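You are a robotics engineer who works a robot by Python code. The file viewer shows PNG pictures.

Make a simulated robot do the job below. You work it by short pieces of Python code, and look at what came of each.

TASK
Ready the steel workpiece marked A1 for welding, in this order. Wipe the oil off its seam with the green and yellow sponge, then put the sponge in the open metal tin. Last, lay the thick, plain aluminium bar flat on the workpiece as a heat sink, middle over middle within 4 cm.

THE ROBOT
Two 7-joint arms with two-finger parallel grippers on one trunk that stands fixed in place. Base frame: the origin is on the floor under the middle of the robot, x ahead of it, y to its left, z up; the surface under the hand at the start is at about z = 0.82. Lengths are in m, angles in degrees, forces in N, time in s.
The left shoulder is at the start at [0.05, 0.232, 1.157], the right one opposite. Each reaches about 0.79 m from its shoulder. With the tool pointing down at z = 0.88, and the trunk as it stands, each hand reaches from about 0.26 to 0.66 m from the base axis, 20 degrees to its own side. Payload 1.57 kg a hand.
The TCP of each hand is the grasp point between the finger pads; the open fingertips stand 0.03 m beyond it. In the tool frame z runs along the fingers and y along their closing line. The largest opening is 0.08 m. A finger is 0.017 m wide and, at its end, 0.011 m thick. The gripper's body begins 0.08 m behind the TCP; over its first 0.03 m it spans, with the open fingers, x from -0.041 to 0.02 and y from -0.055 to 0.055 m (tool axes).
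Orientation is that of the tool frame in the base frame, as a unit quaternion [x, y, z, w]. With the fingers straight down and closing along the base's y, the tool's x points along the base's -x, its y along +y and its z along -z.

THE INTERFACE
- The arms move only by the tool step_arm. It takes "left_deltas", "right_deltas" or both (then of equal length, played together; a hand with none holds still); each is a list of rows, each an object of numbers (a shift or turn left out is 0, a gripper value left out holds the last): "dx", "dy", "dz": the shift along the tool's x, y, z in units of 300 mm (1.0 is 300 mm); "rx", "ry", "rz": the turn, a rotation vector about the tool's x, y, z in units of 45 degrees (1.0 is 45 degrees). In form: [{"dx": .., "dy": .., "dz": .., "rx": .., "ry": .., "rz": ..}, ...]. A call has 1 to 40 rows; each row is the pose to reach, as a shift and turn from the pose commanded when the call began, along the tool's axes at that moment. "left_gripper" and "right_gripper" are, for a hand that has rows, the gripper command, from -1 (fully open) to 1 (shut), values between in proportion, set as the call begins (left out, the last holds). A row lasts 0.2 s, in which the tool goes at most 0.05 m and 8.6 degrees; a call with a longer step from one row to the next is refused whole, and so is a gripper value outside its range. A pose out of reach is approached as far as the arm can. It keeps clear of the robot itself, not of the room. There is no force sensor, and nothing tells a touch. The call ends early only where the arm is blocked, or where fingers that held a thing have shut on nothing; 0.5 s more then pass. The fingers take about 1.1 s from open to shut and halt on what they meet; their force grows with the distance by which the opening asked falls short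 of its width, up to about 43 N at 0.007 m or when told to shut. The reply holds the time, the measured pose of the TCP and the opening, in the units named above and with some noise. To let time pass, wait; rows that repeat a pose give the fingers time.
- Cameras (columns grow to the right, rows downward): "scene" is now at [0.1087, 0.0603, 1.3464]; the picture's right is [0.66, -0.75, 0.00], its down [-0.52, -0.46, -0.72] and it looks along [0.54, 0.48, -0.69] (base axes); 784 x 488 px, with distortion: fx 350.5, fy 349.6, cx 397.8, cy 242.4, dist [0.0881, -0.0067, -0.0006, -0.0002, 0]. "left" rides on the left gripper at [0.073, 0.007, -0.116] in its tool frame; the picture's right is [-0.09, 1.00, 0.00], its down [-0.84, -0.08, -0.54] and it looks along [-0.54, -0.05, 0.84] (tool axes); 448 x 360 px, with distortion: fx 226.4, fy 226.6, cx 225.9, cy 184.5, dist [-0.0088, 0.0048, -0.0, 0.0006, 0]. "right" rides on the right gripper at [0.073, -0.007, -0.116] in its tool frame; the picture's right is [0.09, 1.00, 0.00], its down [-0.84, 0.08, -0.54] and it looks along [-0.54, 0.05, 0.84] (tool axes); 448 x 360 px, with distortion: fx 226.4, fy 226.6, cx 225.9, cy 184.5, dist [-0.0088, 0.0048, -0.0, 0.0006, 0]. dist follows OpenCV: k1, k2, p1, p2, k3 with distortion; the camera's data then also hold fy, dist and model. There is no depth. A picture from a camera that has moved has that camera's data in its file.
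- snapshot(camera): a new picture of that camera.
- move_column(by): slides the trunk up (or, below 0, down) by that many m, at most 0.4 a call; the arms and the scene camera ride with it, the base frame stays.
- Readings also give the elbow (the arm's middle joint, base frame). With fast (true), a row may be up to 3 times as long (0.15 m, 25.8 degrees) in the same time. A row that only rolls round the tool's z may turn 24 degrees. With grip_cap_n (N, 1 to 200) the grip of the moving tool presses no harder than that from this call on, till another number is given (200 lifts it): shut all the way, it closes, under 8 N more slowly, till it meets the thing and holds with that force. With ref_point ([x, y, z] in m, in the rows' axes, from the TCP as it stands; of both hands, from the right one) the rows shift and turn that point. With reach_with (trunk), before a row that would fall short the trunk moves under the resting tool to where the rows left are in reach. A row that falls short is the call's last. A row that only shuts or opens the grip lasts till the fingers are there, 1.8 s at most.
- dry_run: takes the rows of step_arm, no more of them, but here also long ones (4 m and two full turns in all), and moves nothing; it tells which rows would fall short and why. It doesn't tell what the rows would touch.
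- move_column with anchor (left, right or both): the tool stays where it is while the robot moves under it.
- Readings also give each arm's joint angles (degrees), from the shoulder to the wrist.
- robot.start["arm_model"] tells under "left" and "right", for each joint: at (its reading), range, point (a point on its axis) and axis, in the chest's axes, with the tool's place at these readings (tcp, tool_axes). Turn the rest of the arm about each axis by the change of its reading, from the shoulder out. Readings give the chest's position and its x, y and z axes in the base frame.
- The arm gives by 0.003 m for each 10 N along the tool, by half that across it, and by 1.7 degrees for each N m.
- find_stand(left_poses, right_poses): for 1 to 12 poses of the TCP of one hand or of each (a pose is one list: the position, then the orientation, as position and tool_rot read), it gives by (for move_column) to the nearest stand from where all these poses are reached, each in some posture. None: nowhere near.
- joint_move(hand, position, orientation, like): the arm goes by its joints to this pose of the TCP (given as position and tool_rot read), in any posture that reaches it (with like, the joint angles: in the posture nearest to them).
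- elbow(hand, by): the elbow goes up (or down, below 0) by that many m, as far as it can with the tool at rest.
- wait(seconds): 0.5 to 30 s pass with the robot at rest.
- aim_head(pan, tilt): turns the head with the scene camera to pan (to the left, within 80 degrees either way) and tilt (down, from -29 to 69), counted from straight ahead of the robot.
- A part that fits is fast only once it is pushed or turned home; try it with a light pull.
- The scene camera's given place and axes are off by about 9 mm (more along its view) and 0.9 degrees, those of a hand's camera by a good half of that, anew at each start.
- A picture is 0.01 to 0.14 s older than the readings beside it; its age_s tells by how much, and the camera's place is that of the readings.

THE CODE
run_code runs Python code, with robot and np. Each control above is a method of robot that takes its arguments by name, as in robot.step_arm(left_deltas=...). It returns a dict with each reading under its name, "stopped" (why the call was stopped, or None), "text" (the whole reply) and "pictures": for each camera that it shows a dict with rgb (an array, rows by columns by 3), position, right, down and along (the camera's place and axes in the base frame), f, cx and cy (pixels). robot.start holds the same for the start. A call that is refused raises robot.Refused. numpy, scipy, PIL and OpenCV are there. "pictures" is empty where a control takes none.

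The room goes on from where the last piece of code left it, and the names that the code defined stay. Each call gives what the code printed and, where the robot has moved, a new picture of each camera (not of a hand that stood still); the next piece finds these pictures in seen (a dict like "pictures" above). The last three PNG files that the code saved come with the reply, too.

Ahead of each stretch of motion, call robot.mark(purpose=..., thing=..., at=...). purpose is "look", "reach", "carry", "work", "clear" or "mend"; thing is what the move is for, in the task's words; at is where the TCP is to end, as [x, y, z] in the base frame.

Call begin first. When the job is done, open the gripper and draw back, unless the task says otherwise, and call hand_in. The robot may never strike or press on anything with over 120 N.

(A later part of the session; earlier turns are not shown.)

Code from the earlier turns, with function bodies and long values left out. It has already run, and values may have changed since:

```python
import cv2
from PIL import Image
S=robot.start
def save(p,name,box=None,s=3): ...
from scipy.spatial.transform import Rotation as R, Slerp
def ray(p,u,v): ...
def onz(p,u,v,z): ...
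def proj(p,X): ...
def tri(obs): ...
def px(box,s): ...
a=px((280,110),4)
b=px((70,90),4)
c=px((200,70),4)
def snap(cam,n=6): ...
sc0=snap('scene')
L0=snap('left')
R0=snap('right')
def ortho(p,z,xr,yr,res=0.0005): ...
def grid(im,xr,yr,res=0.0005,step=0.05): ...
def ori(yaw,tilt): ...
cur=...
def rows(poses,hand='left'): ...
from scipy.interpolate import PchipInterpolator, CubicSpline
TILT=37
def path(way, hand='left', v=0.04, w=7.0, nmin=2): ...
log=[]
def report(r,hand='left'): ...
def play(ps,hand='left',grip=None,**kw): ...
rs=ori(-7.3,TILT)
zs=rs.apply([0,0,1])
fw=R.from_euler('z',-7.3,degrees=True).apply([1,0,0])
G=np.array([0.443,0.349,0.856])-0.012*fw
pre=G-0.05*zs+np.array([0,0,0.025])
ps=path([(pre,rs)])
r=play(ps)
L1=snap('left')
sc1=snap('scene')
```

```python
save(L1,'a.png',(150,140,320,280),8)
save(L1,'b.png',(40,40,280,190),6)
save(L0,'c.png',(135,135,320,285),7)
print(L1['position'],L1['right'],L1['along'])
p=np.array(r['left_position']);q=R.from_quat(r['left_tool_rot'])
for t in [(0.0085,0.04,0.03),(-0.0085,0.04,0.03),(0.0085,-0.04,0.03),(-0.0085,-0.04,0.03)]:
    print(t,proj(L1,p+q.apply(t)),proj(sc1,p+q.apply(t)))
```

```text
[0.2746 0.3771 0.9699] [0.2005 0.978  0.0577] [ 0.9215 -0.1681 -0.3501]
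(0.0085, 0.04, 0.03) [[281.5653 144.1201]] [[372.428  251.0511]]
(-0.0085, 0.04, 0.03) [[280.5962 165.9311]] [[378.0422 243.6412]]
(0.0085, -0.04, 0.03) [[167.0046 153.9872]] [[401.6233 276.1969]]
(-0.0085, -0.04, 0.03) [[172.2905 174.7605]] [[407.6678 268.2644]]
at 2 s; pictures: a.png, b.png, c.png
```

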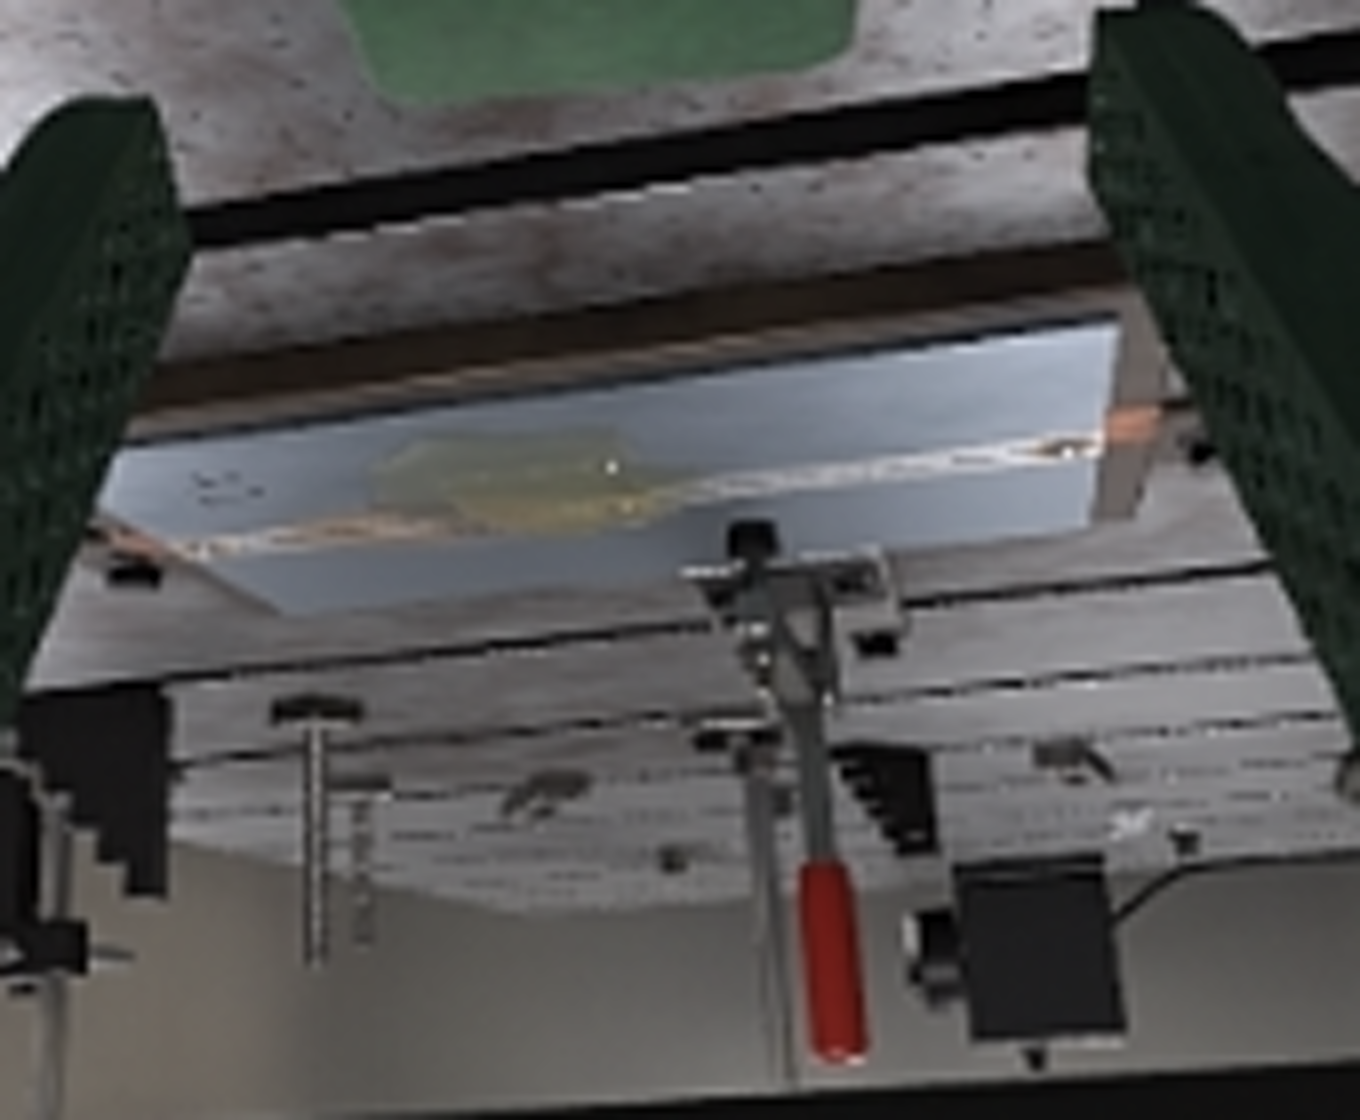

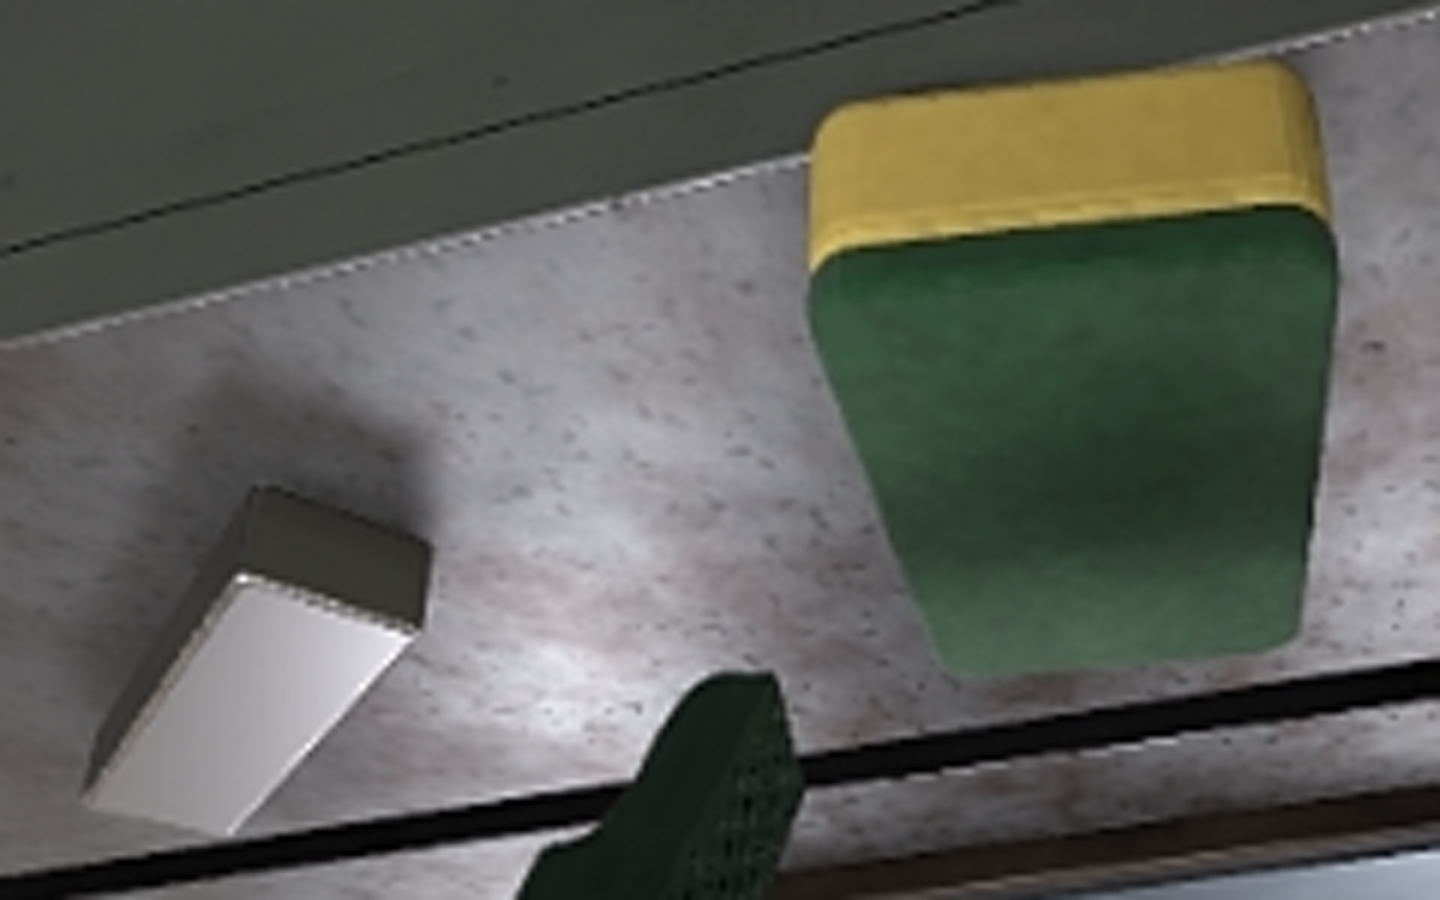

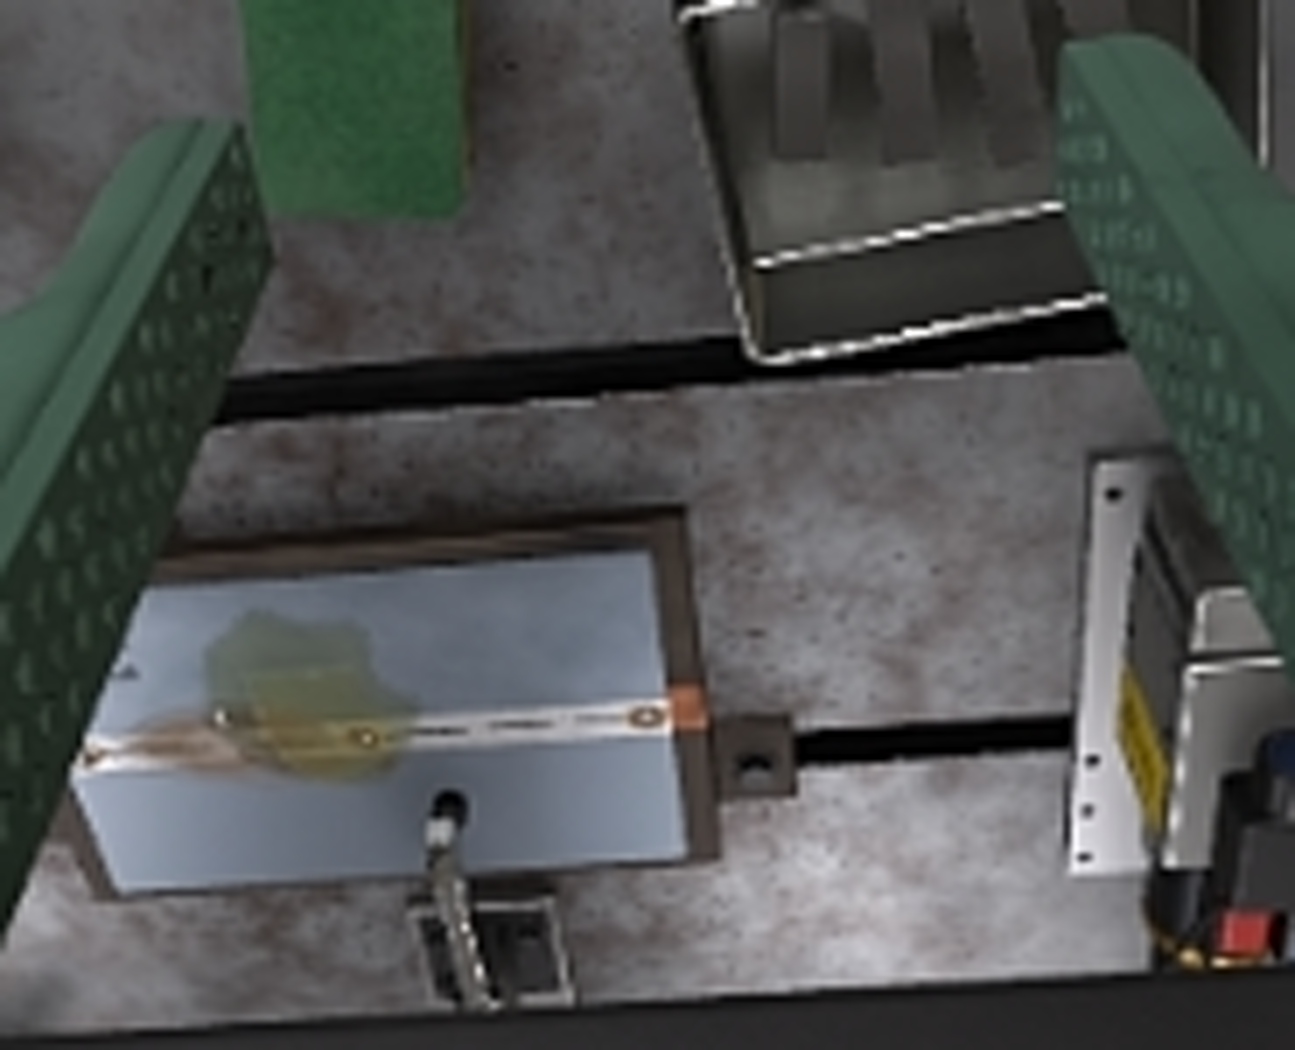

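```python
from scipy.optimize import least_squares
a8=px((150,140),8);b6=px((40,40),6);c7=px((135,135),7);f3=px((0,0),3)
def corr(p,x):
    M=np.stack([p['right'],p['down'],p['along']],1);U,_,Vt=np.linalg.svd(M);M=U@Vt
    q=dict(p);q['position']=p['position']+M@x[:3];N=M@R.from_rotvec(x[3:]).as_matrix()
    q['right'],q['down'],q['along']=N.T;return q
PT={
'pNL':('p',[(sc0,*a(614,402)),(L0,*c7(649,551)),(R0,*c(649,570)),(L1,*a8(1119,323))]),
'pFL':('p',[(sc0,*a(772,274)),(L0,*c7(686,855)),(L1,*a8(1088,527))]),
'pNR':('p',[(sc0,*a(1022,607)),(R0,*c(226,540))]),
'pFR':('p',[(sc0,*a(1163,437)),(L0,*c7(120,891)),(R0,*c(187,738)),(L1,*a8(292,614))]),
'tackL':('p',[(sc0,*a(708,339)),(L0,*c7(646,716)),(L1,*a8(1063,446))]),
'tackR':('p',[(sc0,*a(1084,513)),(L0,*c7(92,755)),(R0,*c(219,648))]),
'tackM':('p',[(sc0,*a(879,414)),(L0,*c7(366,735))]),
'barNL':('b',[(sc0,*a(722,836)),(L0,*b(203,229)),(R0,*c(386,180)),(L1,*b6(241,577))]),
'barFL':('b',[(sc0,*a(725,781)),(L0,*b(241,265)),(R0,*c(404,233)),(L1,*b6(418,630))]),
'barFR':('b',[(sc0,*a(1006,813)),(L0,*b(114,377)),(R0,*c(172,343)),(L1,*b6(230,836))]),
'barNR':('b',[(sc0,*a(1014,869)),(L0,*b(77,346)),(R0,*c(148,296)),(L1,*b6(83,800))]),
'barNLb':('t',[(sc0,*a(717,855)),(L0,*b(213,216)),(L1,*b6(256,482))]),
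'tinNR':('r',[(sc0,*a(296,525)),(L0,*b(651,190)),(L1,*f3(1067,352))]),
'tinFR':('r',[(sc0,*a(432,402)),(L0,*b(694,386)),(R0,*c(879,461)),(L1,*f3(1018,527))]),
'tinNL':('r',[(sc0,*a(68,413)),(L0,*b(976,118))]),
}
# table texture matches
def hp(im):
    g=cv2.cvtColor(im,cv2.COLOR_RGB2GRAY).astype(np.float32)+5
    return cv2.GaussianBlur(g,(0,0),2)/cv2.GaussianBlur(g,(0,0),9)-1
xr=(0.36,1.0);yr=(-0.05,0.65);res=0.001
O={k:hp(ortho(p,0.82,xr,yr,res)) for k,p in dict(s=sc0,l0=L0,l1=L1,r=R0).items()};PP=dict(s=sc0,l0=L0,l1=L1,r=R0)
for (x,y) in [(0.44,0.265),(0.48,0.26),(0.52,0.24),(0.525,0.3),(0.53,0.35),(0.6,0.25),(0.6,0.3),(0.6,0.35),(0.6,0.4),(0.53,0.19),(0.43,0.14),(0.44,0.08),(0.61,0.15),(0.65,0.1),(0.7,0.08),(0.65,0.5),(0.7,0.52),(0.85,0.5),(0.9,0.45),(0.6,0.2)]:
    i=int(round((xr[1]-x)/res));j=int(round((yr[1]-y)/res));h=14;wd=22;m=12
    T=O['s'][i-h:i+h+1,j-wd:j+wd+1];obs=[(sc0,*proj(sc0,[x,y,.82])[0])];tx=''
    for k in ('l0','l1','r'):
        C=cv2.matchTemplate(O[k][i-h-m:i+h+m+1,j-wd-m:j+wd+m+1],T,cv2.TM_CCOEFF_NORMED)
        C2=cv2.resize(C,None,fx=5,fy=5,interpolation=cv2.INTER_CUBIC);ii,jj=np.unravel_index(C2.argmax(),C2.shape);di=(ii+.5)/5-.5-m;dj=(jj+.5)/5-.5-m
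        tx+=' %s %.2f (%.1f %.1f)'%(k,C2.max(),-di,-dj)
        if C2.max()>0.68: obs.append((PP[k],*proj(PP[k],[x-di*res,y-dj*res,.82])[0]))
    print(x,y,tx)
    if len(obs)>1: PT['t%.2f_%.2f'%(x,y)]=('t',obs)
p1=np.array(L1['r']['left_position']);q1=R.from_quat(L1['r']['left_tool_rot'])
KN=[(L1,p1+q1.apply(t),uv,1.5) for t,uv in [((0.0085,0.04,0.03),a8(1095,8)),((-0.0085,0.04,0.03),a8(1088,185)),((0.0085,-0.04,0.03),a8(155,95)),((-0.0085,-0.04,0.03),a8(192,255))]]
def BA(useKN=True):
    names=list(PT);gs=sorted({PT[n][0] for n in names});z0=dict(p=.836,b=.84,t=.82,r=.88)
    x0=np.r_[np.zeros(18),[z0.get(g,.85) for g in gs],np.concatenate([onz(*PT[n][1][0],z0.get(PT[n][0],.85))[:2] for n in names])]
    ci=dict(scene=0,left=6,right=12)
    def fun(x):
        cache={}
        def C(p):
            if id(p) not in cache: cache[id(p)]=corr(p,x[ci[p['cam']]:ci[p['cam']]+6])
            return cache[id(p)]
        e=[]
        for k,n in enumerate(names):
            X=[*x[18+len(gs)+2*k:20+len(gs)+2*k],x[18+gs.index(PT[n][0])]]
            for p,u,v in PT[n][1]: e+=list((proj(C(p),X)[0]-(u,v))/0.4)
        if useKN:
            for p,X,uv,s in KN: e+=list((proj(C(p),X)[0]-uv)/s)
        sg=np.r_[.005,.005,.008,[np.radians(.55)]*3]
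        e+=list(x[:6]/sg)+list(x[6:12]/sg/.55)+list(x[12:18]/sg/.55)
        return np.array(e)
    s=least_squares(fun,x0,loss='soft_l1',f_scale=1.5,x_scale=0.01,diff_step=None)
    sd=np.sqrt(np.diag(np.linalg.inv(s.jac.T@s.jac)));x=s.x
    CAL={k:x[i:i+6] for k,i in ci.items()}
    for k in CAL:print(k,CAL[k][:3]*1000,np.degrees(CAL[k][3:]))
    print({g:(round(x[18+i],4),round(sd[18+i],4)) for i,g in enumerate(gs)},'rms',np.sqrt(np.mean(s.fun**2)),np.abs(s.fun).max())
    W={n:np.array([*x[18+len(gs)+2*k:20+len(gs)+2*k],x[18+gs.index(PT[n][0])]]) for k,n in enumerate(names)}
    return CAL,W
BA(False);CAL,W=BA()
for n in W:
    if n[:2]!='t0':print(n,W[n])
```

```text
0.44 0.265  l0 0.98 (1.4 -3.4) l1 0.81 (-1.8 -2.4) r 0.96 (1.8 -2.4)
0.48 0.26  l0 0.41 (-0.8 -5.4) l1 0.85 (-1.4 -2.2) r 0.97 (2.4 -3.2)
0.52 0.24  l0 0.42 (1.4 12.4) l1 0.25 (-9.6 -3.8) r 0.85 (2.6 -3.8)
0.525 0.3  l0 0.48 (11.4 2.8) l1 0.39 (11.2 -2.6) r 0.99 (3.8 -2.4)
0.53 0.35  l0 0.93 (1.6 -3.6) l1 0.33 (-0.4 12.4) r 0.81 (4.6 -1.0)
0.6 0.25  l0 0.28 (1.4 0.8) l1 0.75 (-2.6 8.6) r 0.38 (-10.4 -12.4)
0.6 0.3  l0 1.00 (1.6 -4.4) l1 0.98 (-2.6 -3.6) r 0.53 (5.4 -1.8)
0.6 0.35  l0 0.99 (1.4 -3.6) l1 0.98 (-3.6 -3.6) r 0.91 (5.4 -0.4)
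0.6 0.4  l0 0.97 (1.2 -4.2) l1 0.61 (-2.6 -6.8) r 0.99 (6.4 -0.6)
0.53 0.19  l0 0.57 (-0.4 -5.2) l1 0.77 (-2.6 -3.6) r 0.88 (2.8 -6.4)
0.43 0.14  l0 0.74 (1.4 -2.6) l1 0.44 (8.6 12.4) r 0.83 (1.2 -5.6)
0.44 0.08  l0 0.92 (0.8 -3.4) l1 0.13 (6.6 12.4) r 0.96 (0.6 -7.6)
0.61 0.15  l0 0.55 (-3.6 -1.4) l1 0.46 (-10.6 -12.4) r 0.94 (4.4 -6.8)
0.65 0.1  l0 0.32 (-0.2 -6.4) l1 0.20 (1.4 12.4) r 0.97 (5.6 -8.8)
0.7 0.08  l0 0.36 (2.4 -6.2) l1 0.48 (5.6 9.6) r 0.99 (6.0 -10.2)
0.65 0.5  l0 0.98 (2.4 -4.6) l1 0.26 (-12.4 -6.6) r 0.98 (7.6 1.4)
0.7 0.52  l0 0.97 (2.4 -4.6) l1 0.26 (-2.0 12.4) r 0.99 (9.4 1.4)
0.85 0.5  l0 0.89 (3.6 -5.6) l1 0.31 (-8.4 12.4) r 0.39 (-12.4 0.6)
0.9 0.45  l0 0.88 (4.6 -5.8) l1 0.72 (3.6 -7.2) r 0.25 (12.4 10.4)
0.6 0.2  l0 0.31 (6.8 10.4) l1 0.43 (-3.6 -12.4) r 0.89 (4.6 -6.6)
scene [ 2.3093 -1.8041 -6.9404] [-0.3715  0.1258  0.0729]
left [-0.2735  1.5265 -0.241 ] [ 0.2974 -0.1399 -0.0953]
right [ 1.3733 -3.1261  8.1195] [ 0.0211 -0.0568 -0.3579]
{'b': (np.float64(0.8371), np.float64(0.0016)), 'p': (np.float64(0.8339), np.float64(0.0017)), 'r': (np.float64(0.8765), np.float64(0.0017)), 't': (np.float64(0.8179), np.float64(0.0016))} rms 0.9529093803325781 7.319322982992986
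scene [ 3.4954 -2.2287 -4.9108] [-0.3835  0.2416  0.1181]
left [-1.4955  2.6249  2.2736] [ 0.2423 -0.2615 -0.0442]
right [ 0.8884 -2.3727  9.3324] [ 0.0042 -0.1477 -0.2956]
{'b': (np.float64(0.838), np.float64(0.0007)), 'p': (np.float64(0.835), np.float64(0.0008)), 'r': (np.float64(0.8773), np.float64(0.0008)), 't': (np.float64(0.8189), np.float64(0.0006))} rms 0.9426812319002114 7.178624971300422
pNL [0.6462 0.4137 0.835 ]
pFL [0.8162 0.4144 0.835 ]
pNR [0.6477 0.1633 0.835 ]
pFR [0.8181 0.1642 0.835 ]
tackL [0.7312 0.4053 0.835 ]
tackR [0.733  0.1717 0.835 ]
tackM [0.7335 0.2905 0.835 ]
barNL [0.4379 0.1996 0.838 ]
barFL [0.4612 0.2145 0.838 ]
barFR [0.5265 0.1146 0.838 ]
barNR [0.5024 0.1    0.838 ]
barNLb [0.4381 0.1988 0.8189]
tinNR [0.4239 0.4416 0.8773]
tinFR [0.5376 0.4581 0.8773]
tinNL [0.4035 0.5944 0.8773]
at 2 s; pictures: none, as the robot has not moved
```

```python
C=lambda p:corr(p,CAL[p['cam']])
xr=(0.37,0.52);yr=(0.28,0.41)
Image.fromarray(np.hstack([grid(ortho(C(p),0.849,xr,yr,0.00033),xr,yr,0.00033,0.02) for p in (sc0,L0,L1,R0)])).save('a.png')
xr=(0.62,0.84);yr=(0.14,0.44)
Image.fromarray(np.hstack([grid(ortho(C(p),0.835,xr,yr,0.0004),xr,yr,0.0004,0.04) for p in (sc0,L0)])).save('b.png')
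xr=(0.37,0.52);yr=(0.28,0.41)
for p in (sc0,L0,L1,R0):
    o=ortho(C(p),0.849,xr,yr,0.00025).astype(float)
    m=((o[...,1]>o[...,0]*1.3)&(o[...,1]>o[...,2]*1.2)).astype(np.uint8)
    cs,_=cv2.findContours(m,cv2.RETR_EXTERNAL,cv2.CHAIN_APPROX_NONE);cc=max(cs,key=cv2.contourArea);(u,v),(w,h),an=cv2.minAreaRect(cc)
    print(xr[1]-v*.00025,yr[1]-u*.00025,w*.25,h*.25,an)
print('foot',tri([(C(L1),*a8(752,524)),(C(L0),*c7(450,788))]),onz(C(L0),*c7(450,788),.835))
print('clamp top',tri([(C(L1),*a8(762,660)),(C(sc0),*a(880,298))]))
print('handle top',tri([(C(L1),*a8(838,1058)),(C(sc0),*a(1031,60))]))
```

```text
0.44326822662353516 0.34310822296142574 65.85831451416016 95.10777282714844 7.9269256591796875
0.4467475051879883 0.3304825057983398 87.99942779541016 103.80326843261719 8.13010311126709
0.4412775192260742 0.34466168975830075 63.738460540771484 98.10187530517578 7.707486152648926
0.44474320220947267 0.3433631744384765 67.13848876953125 95.4433364868164 7.504732608795166
foot (array([0.7619, 0.3208, 0.8384]), [0.0004, 0.0004]) [0.7657 0.3194 0.835 ]
clamp top (array([0.7753, 0.3217, 0.8761]), [0.0034, 0.0034])
handle top (array([0.8916, 0.3196, 0.9789]), [0.0002, 0.0002])
at 2 s; pictures: a.png, b.png
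```

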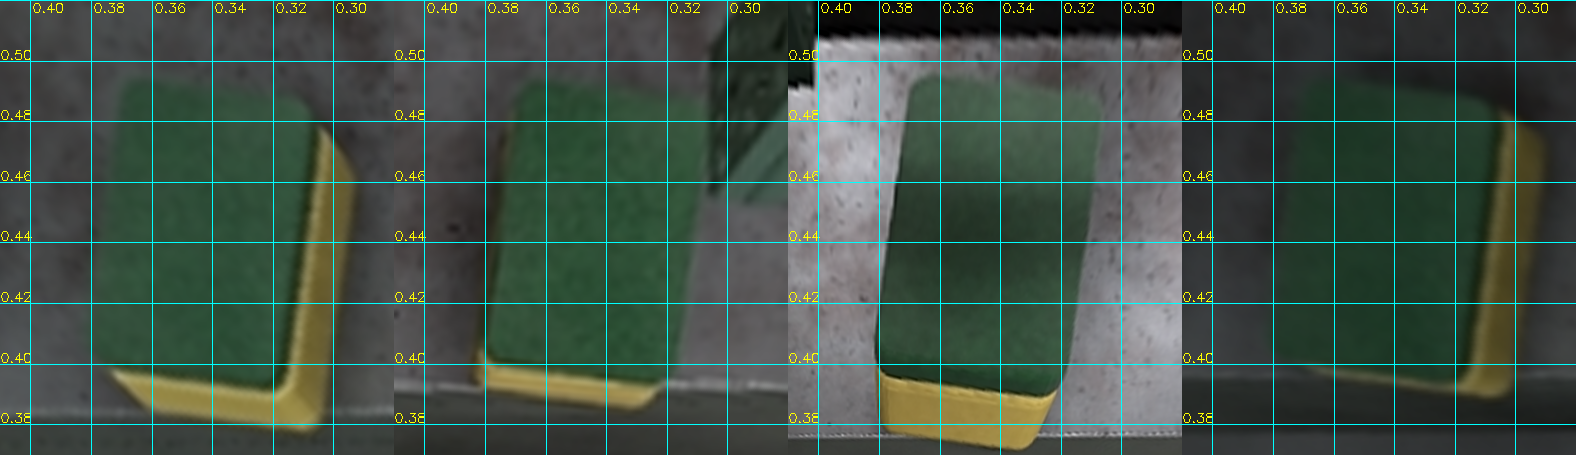

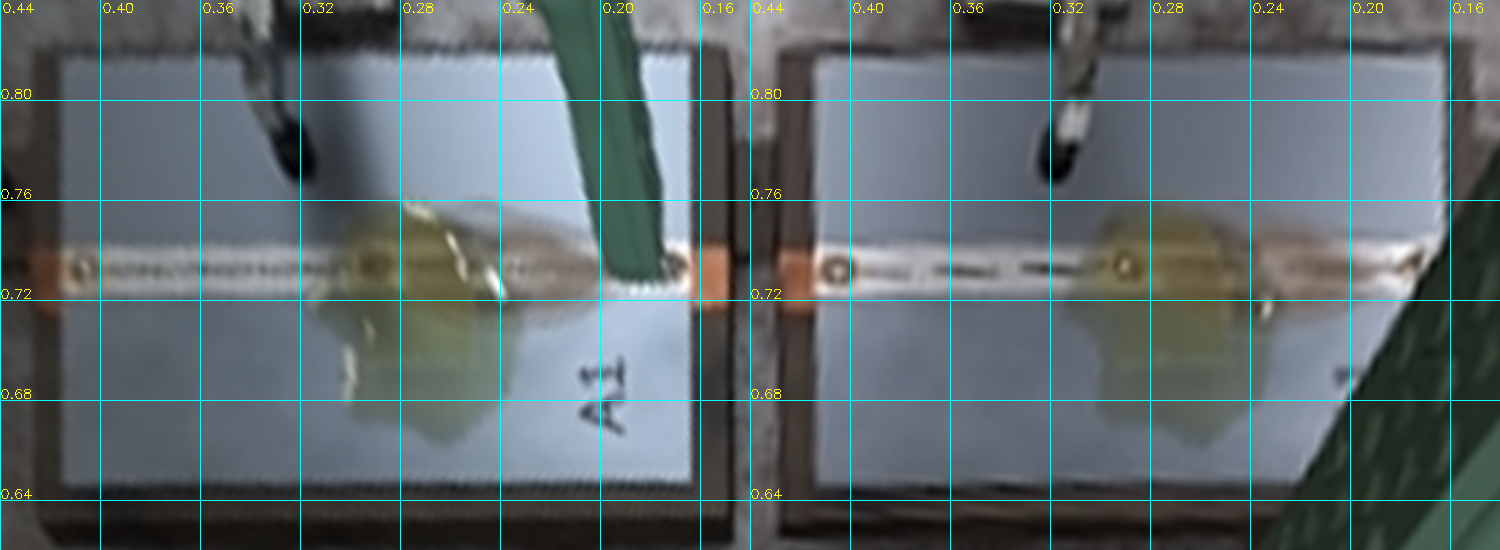

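```python
YS=-7.7
rs=ori(YS,TILT);fw=R.from_euler('z',YS,degrees=True).apply([1,0,0])
SC=np.array([0.4437,0.3438,0.819])
G=np.array([SC[0],SC[1],0.855])-0.011*fw
robot.mark(purpose='reach',thing='green and yellow sponge',at=G.tolist())
ps=path([(G-0.016*fw+np.array([0,0,0.032]),rs),(G,rs)],v=0.022)
r=play(ps)
r=play([cur['left']],grip=1,grip_cap_n=30)
L2=snap('left');sc2=snap('scene');L2['r']=r
save(L2,'a.png',None,3);save(sc2,'b.png',(330,210,470,320),8)
```

```text
t 4.0 stopped None pos [0.4324 0.3456 0.8552] err mm [-0.4  0.3  0.2] rot err [ 0.1   0.3  -0.13] width 0.08
  joints [20.3, 80.7, -44.4, 121.3, 43.5, -45.4, 44.9] elbow [0.0856, 0.5201, 1.1064] chest [-0.0002, 0.001, 1.1583]
t 7.0 stopped None pos [0.4332 0.3456 0.8555] err mm [0.4 0.3 0.5] rot err [ 0.2   0.19 -0.09] width 0.0211
  joints [20.4, 80.7, -44.3, 121.3, 43.6, -45.5, 44.8] elbow [0.0856, 0.5201, 1.1064] chest [-0.0004, 0.0008, 1.1584]
at 7 s; pictures: scene, left, a.png, b.png
```

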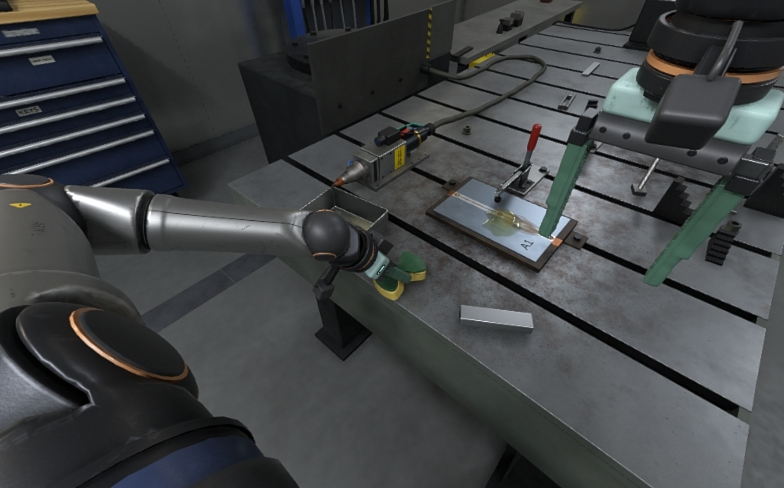

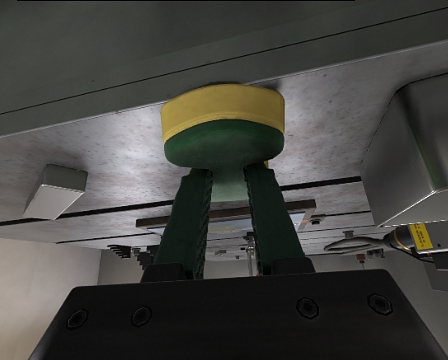

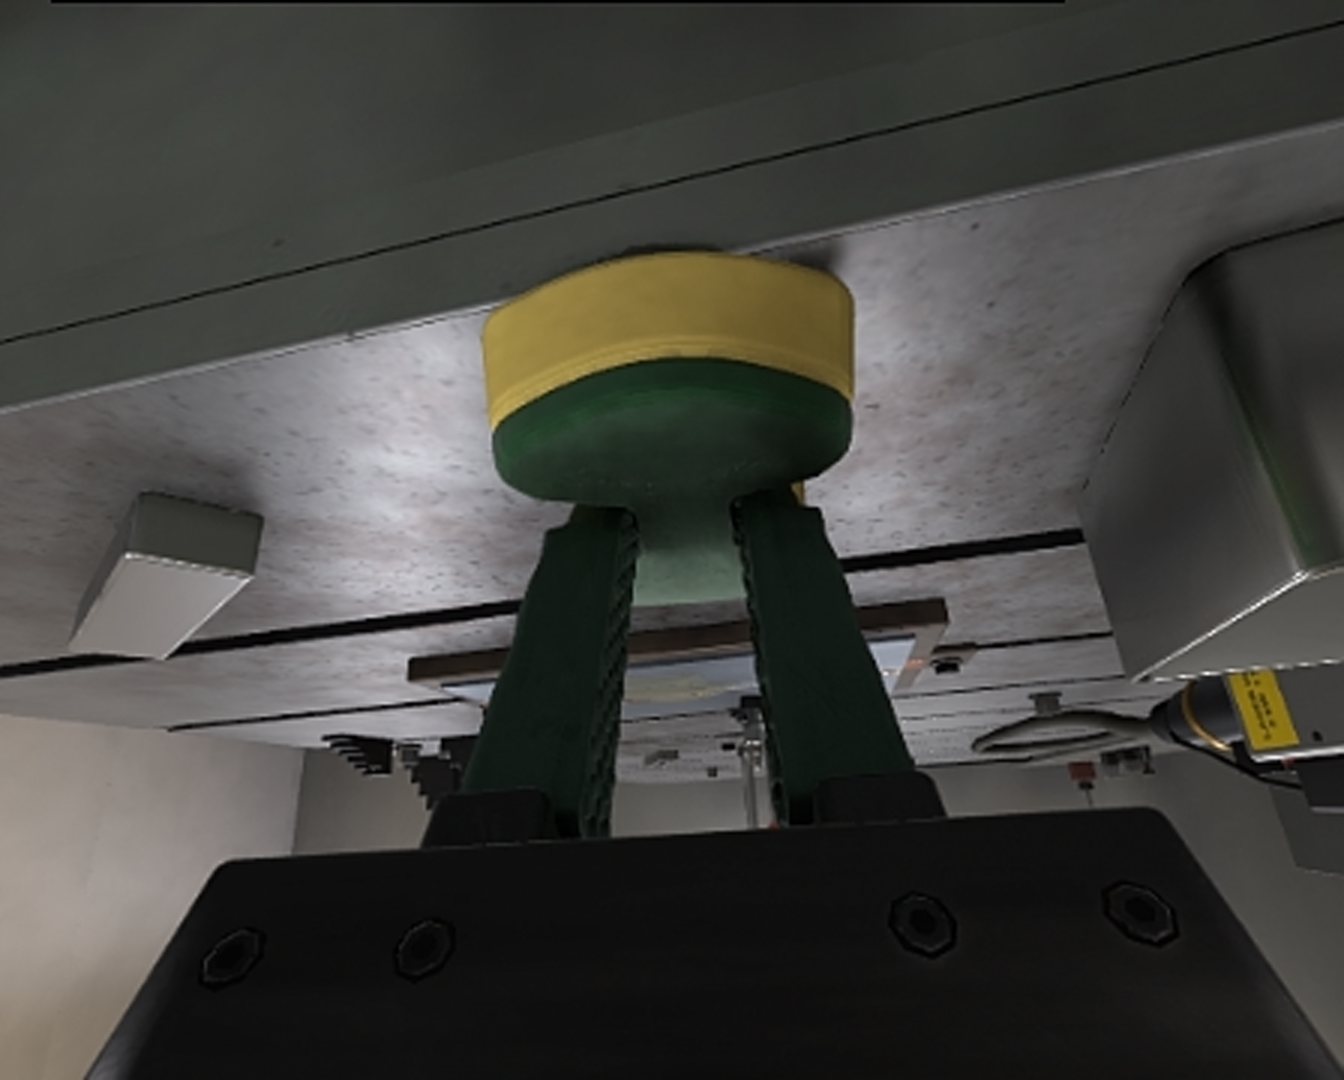

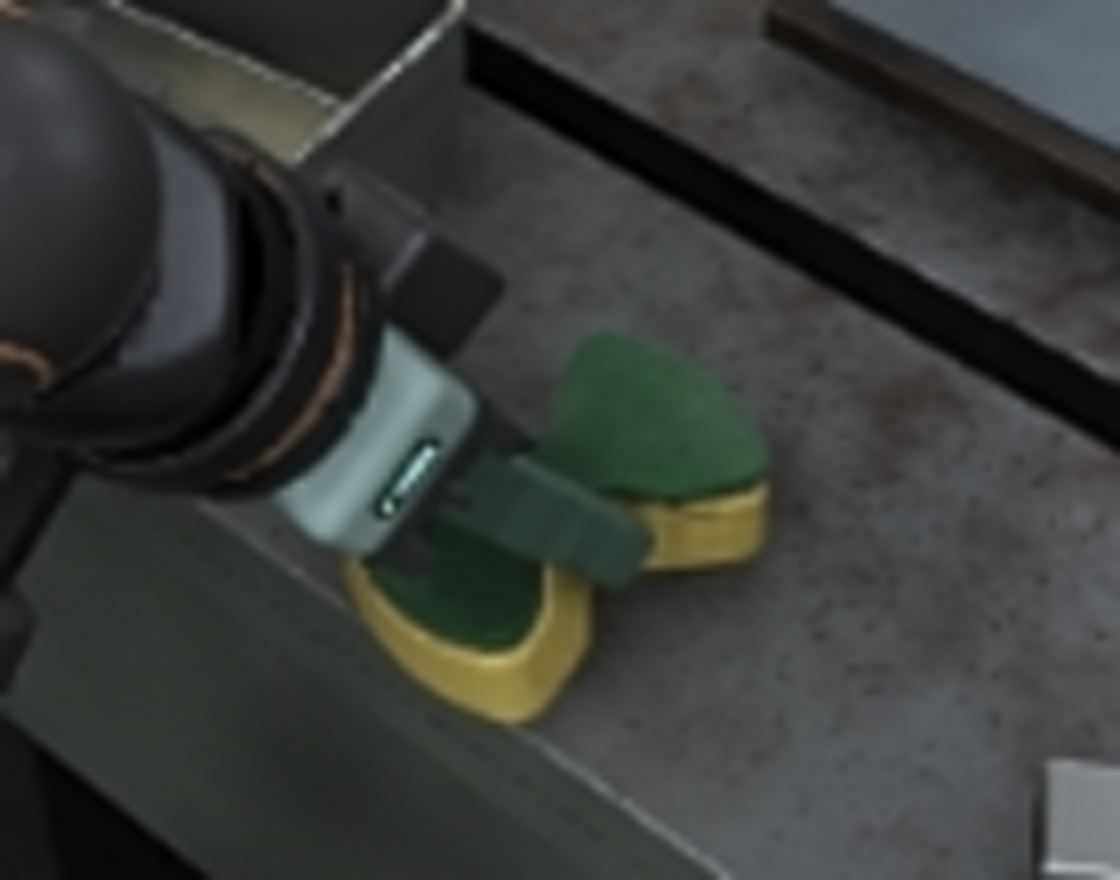

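```python
rw=ori(0,TILT)
def tcp(x,y,z): return np.array([x-0.011,y,z])   # from sponge centre
robot.mark(purpose='carry',thing='green and yellow sponge',at=tcp(0.706,0.35,0.871).tolist())
ps=path([(G+[0.004,0,0.03],rs),(np.array([0.52,0.347,0.91]),ori(-5,TILT)),(np.array([0.65,0.35,0.905]),rw),(tcp(0.706,0.35,0.879),rw)],v=0.032)
r=play(ps,grip=0.05)
L3=snap('left');sc3=snap('scene');L3['r']=r
save(L3,'a.png',None,3);save(sc3,'b.png',(400,140,590,280),7)
```

```text
t 9.8 stopped None pos [0.6942 0.3506 0.8781] err mm [-0.8  0.6 -0.9] rot err [ 0.14  0.17 -0.07] width 0.04
  joints [60.6, 30.9, -45.1, 49.5, 47.3, -56.8, 8.8] elbow [0.283, 0.3714, 1.0416] chest [-0.0001, 0.001, 1.1584]
at 10 s; pictures: scene, left, a.png, b.png
```

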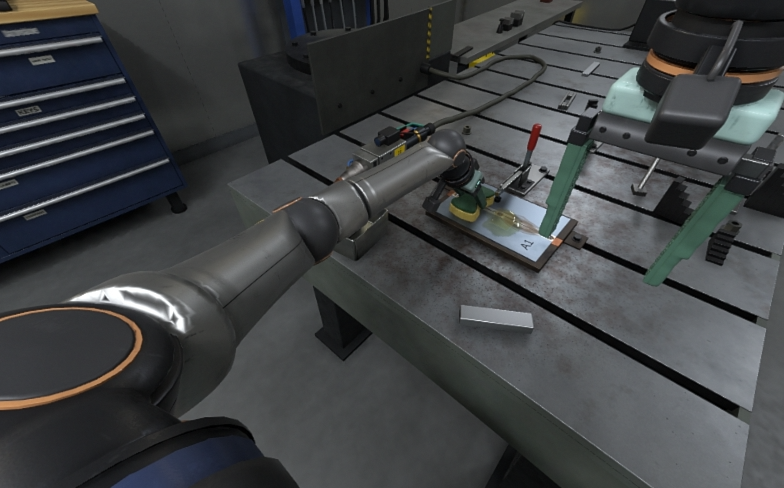

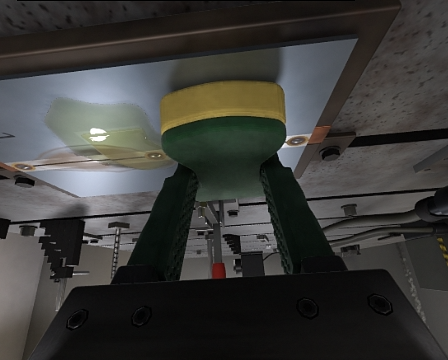

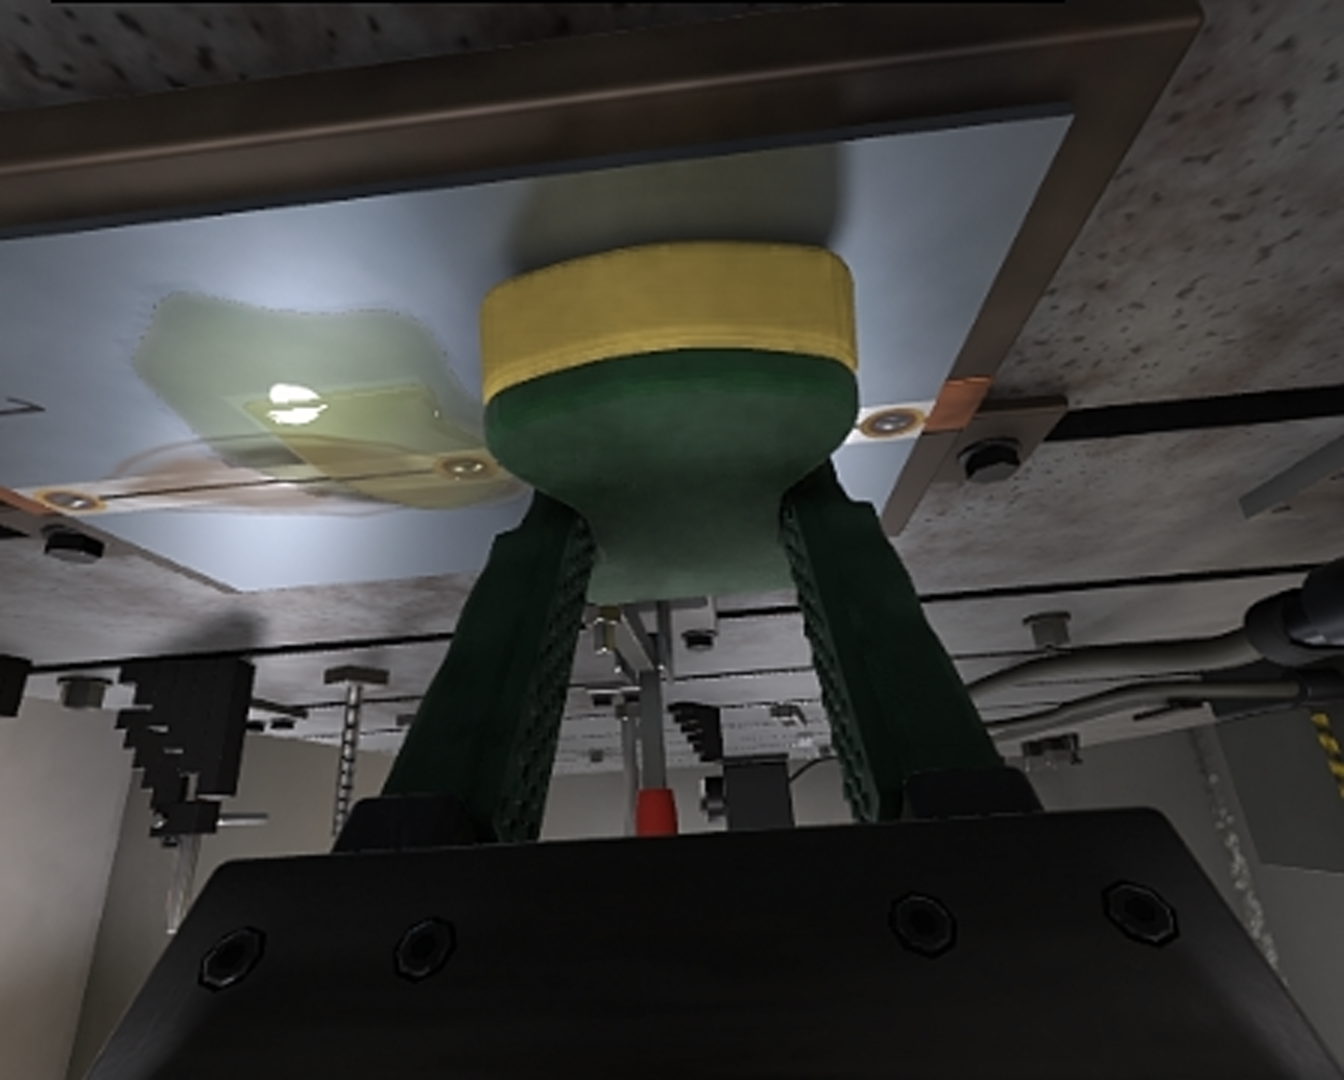

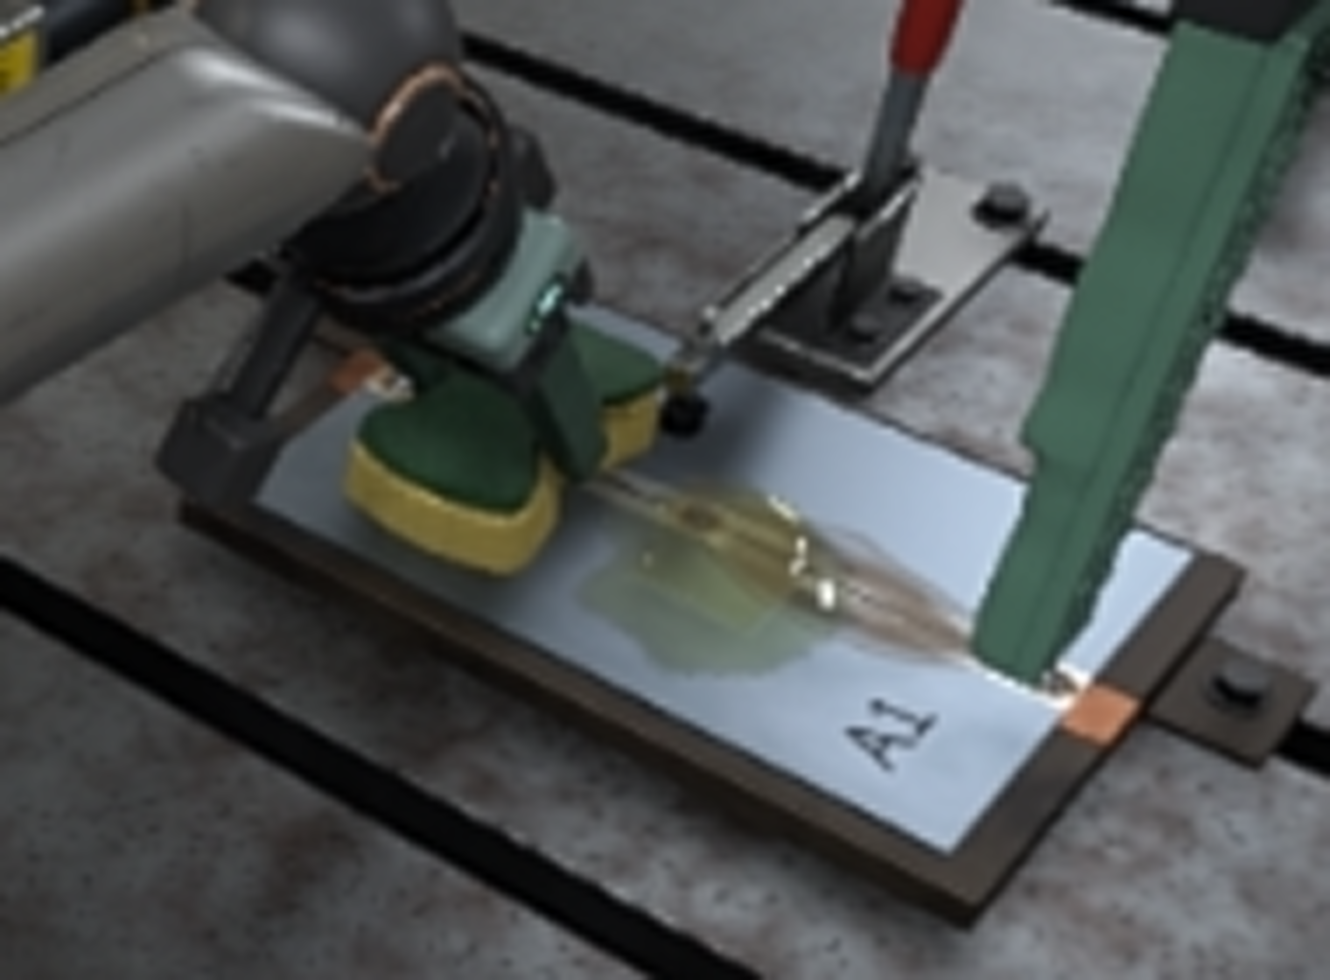

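```python
new={'pNL':(1073,115),'tackL':(890,422),'tackM':(463,467),'tackR':(68,500),'pFR':(240,592)}
for n,uv in new.items():
    print(n,proj(C(L3),W[n])[0],f3(*uv));PT[n][1].append((L3,*f3(*uv)))
for n,uv in {'barNL':(127,553),'barFL':(253,576),'barFR':(163,660),'barNR':(68,652),'barNLb':(141,491),'tinNR':(1303,572),'tinFR':(1134,680)}.items():
    print(n,proj(C(L2),W[n])[0],f3(*uv))
    if n[:3]=='bar':PT[n][1].append((L2,*f3(*uv)))
CAL,W=BA()
for n in W:
    if n[:2]!='t0':print(n,W[n])
xr=(0.62,0.84);yr=(0.14,0.44)
Image.fromarray(np.hstack([grid(ortho(C(p),W['pNL'][2],xr,yr,0.0004),xr,yr,0.0004,0.04) for p in (sc3,L3)])).save('b.png')
```

```text
pNL [357.9441  41.412 ] (357.3333333333333, 38.0)
tackL [297.967  141.7982] (296.3333333333333, 140.33333333333334)
tackM [159.2451 155.4554] (154.0, 155.33333333333334)
tackR [ 25.7781 167.0241] (22.333333333333332, 166.33333333333334)
pFR [ 82.8291 196.8133] (79.66666666666667, 197.0)
barNL [ 42.7594 186.1949] (42.0, 184.0)
barFL [ 83.5915 193.0737] (84.0, 191.66666666666666)
barFR [ 54.6498 219.6574] (54.0, 219.66666666666666)
barNR [ 23.7639 216.7519] (22.333333333333332, 217.0)
barNLb [ 47.6745 163.8697] (46.666666666666664, 163.33333333333334)
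tinNR [438.4149 190.302 ] (434.0, 190.33333333333334)
tinFR [376.8999 227.4681] (377.6666666666667, 226.33333333333334)
scene [ 2.8913 -3.2606 -4.9237] [-0.4681  0.2862  0.3469]
left [-1.2727  3.4829  2.572 ] [ 0.3613 -0.3864  0.1354]
right [ 0.91   -2.432   9.2364] [ 0.1565 -0.162  -0.123 ]
{'b': (np.float64(0.8377), np.float64(0.0006)), 'p': (np.float64(0.8358), np.float64(0.0006)), 'r': (np.float64(0.8784), np.float64(0.0007)), 't': (np.float64(0.8193), np.float64(0.0006))} rms 1.0334684627847077 7.417329564598347
pNL [0.6449 0.4127 0.8358]
pFL [0.814  0.4127 0.8358]
pNR [0.6455 0.1626 0.8358]
pFR [0.8145 0.1627 0.8358]
tackL [0.729  0.4034 0.8358]
tackR [0.7301 0.1712 0.8358]
tackM [0.7311 0.2872 0.8358]
barNL [0.437  0.1999 0.8377]
barFL [0.4608 0.2148 0.8377]
barFR [0.5254 0.1145 0.8377]
barNR [0.5011 0.0998 0.8377]
barNLb [0.437  0.1992 0.8193]
tinNR [0.4236 0.4411 0.8784]
tinFR [0.5367 0.4571 0.8784]
tinNL [0.4037 0.5937 0.8784]
at 10 s; pictures: b.png
```

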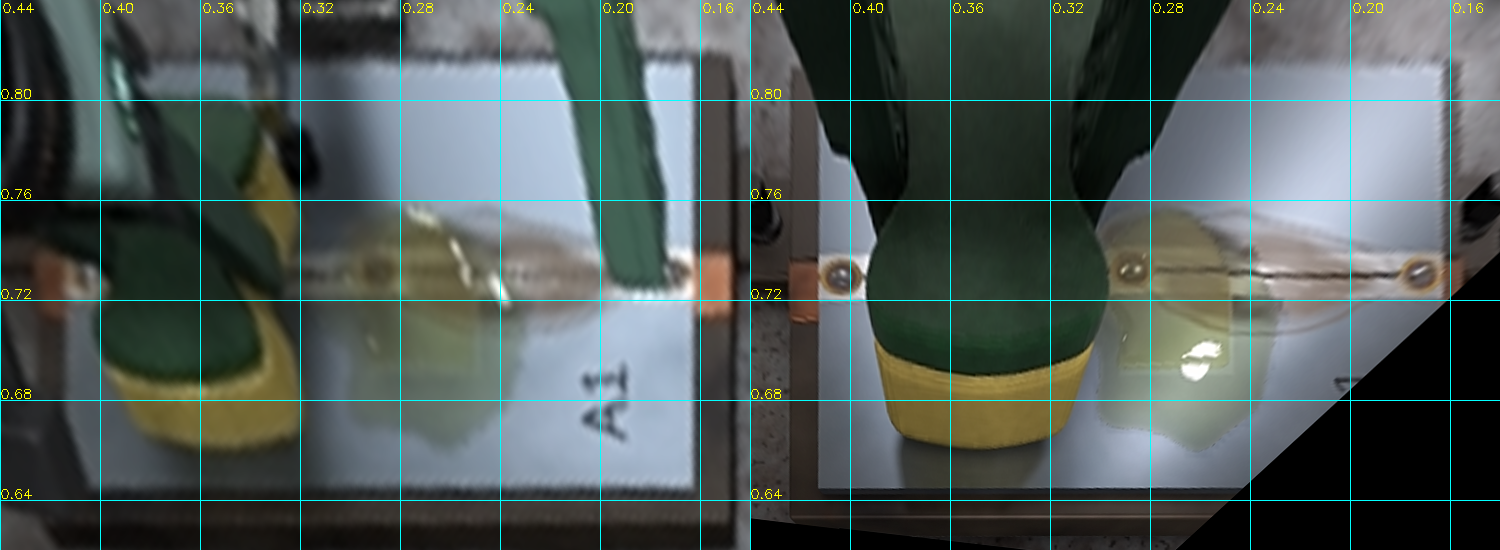

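```python
ZW=0.8685
robot.mark(purpose='work',thing='oil on the seam of workpiece A1',at=tcp(0.706,0.205,ZW).tolist())
ps=[(tcp(0.706,0.35,0.874),rw),(tcp(0.706,0.349,0.870),rw),(tcp(0.706,0.345,ZW),rw)]+[(tcp(0.706,y,ZW),rw) for y in [0.336,0.323,0.309,0.295,0.281,0.267,0.253,0.239,0.226,0.215,0.208,0.205]]
r=play(ps)
L4=snap('left');sc4=snap('scene');L4['r']=r
save(L4,'a.png',None,3);save(sc4,'b.png',(400,140,590,280),7)
```

```text
t 13.0 stopped None pos [0.6956 0.2071 0.8696] err mm [0.6 2.1 1.1] rot err [ 0.36 -0.09  0.  ] width 0.0399
  joints [60.5, 18.7, -51.6, 54.8, 34.1, -60.9, 28.9] elbow [0.3034, 0.3129, 1.0281] chest [-0.0006, 0.001, 1.1585]
at 13 s; pictures: scene, left, a.png, b.png
```

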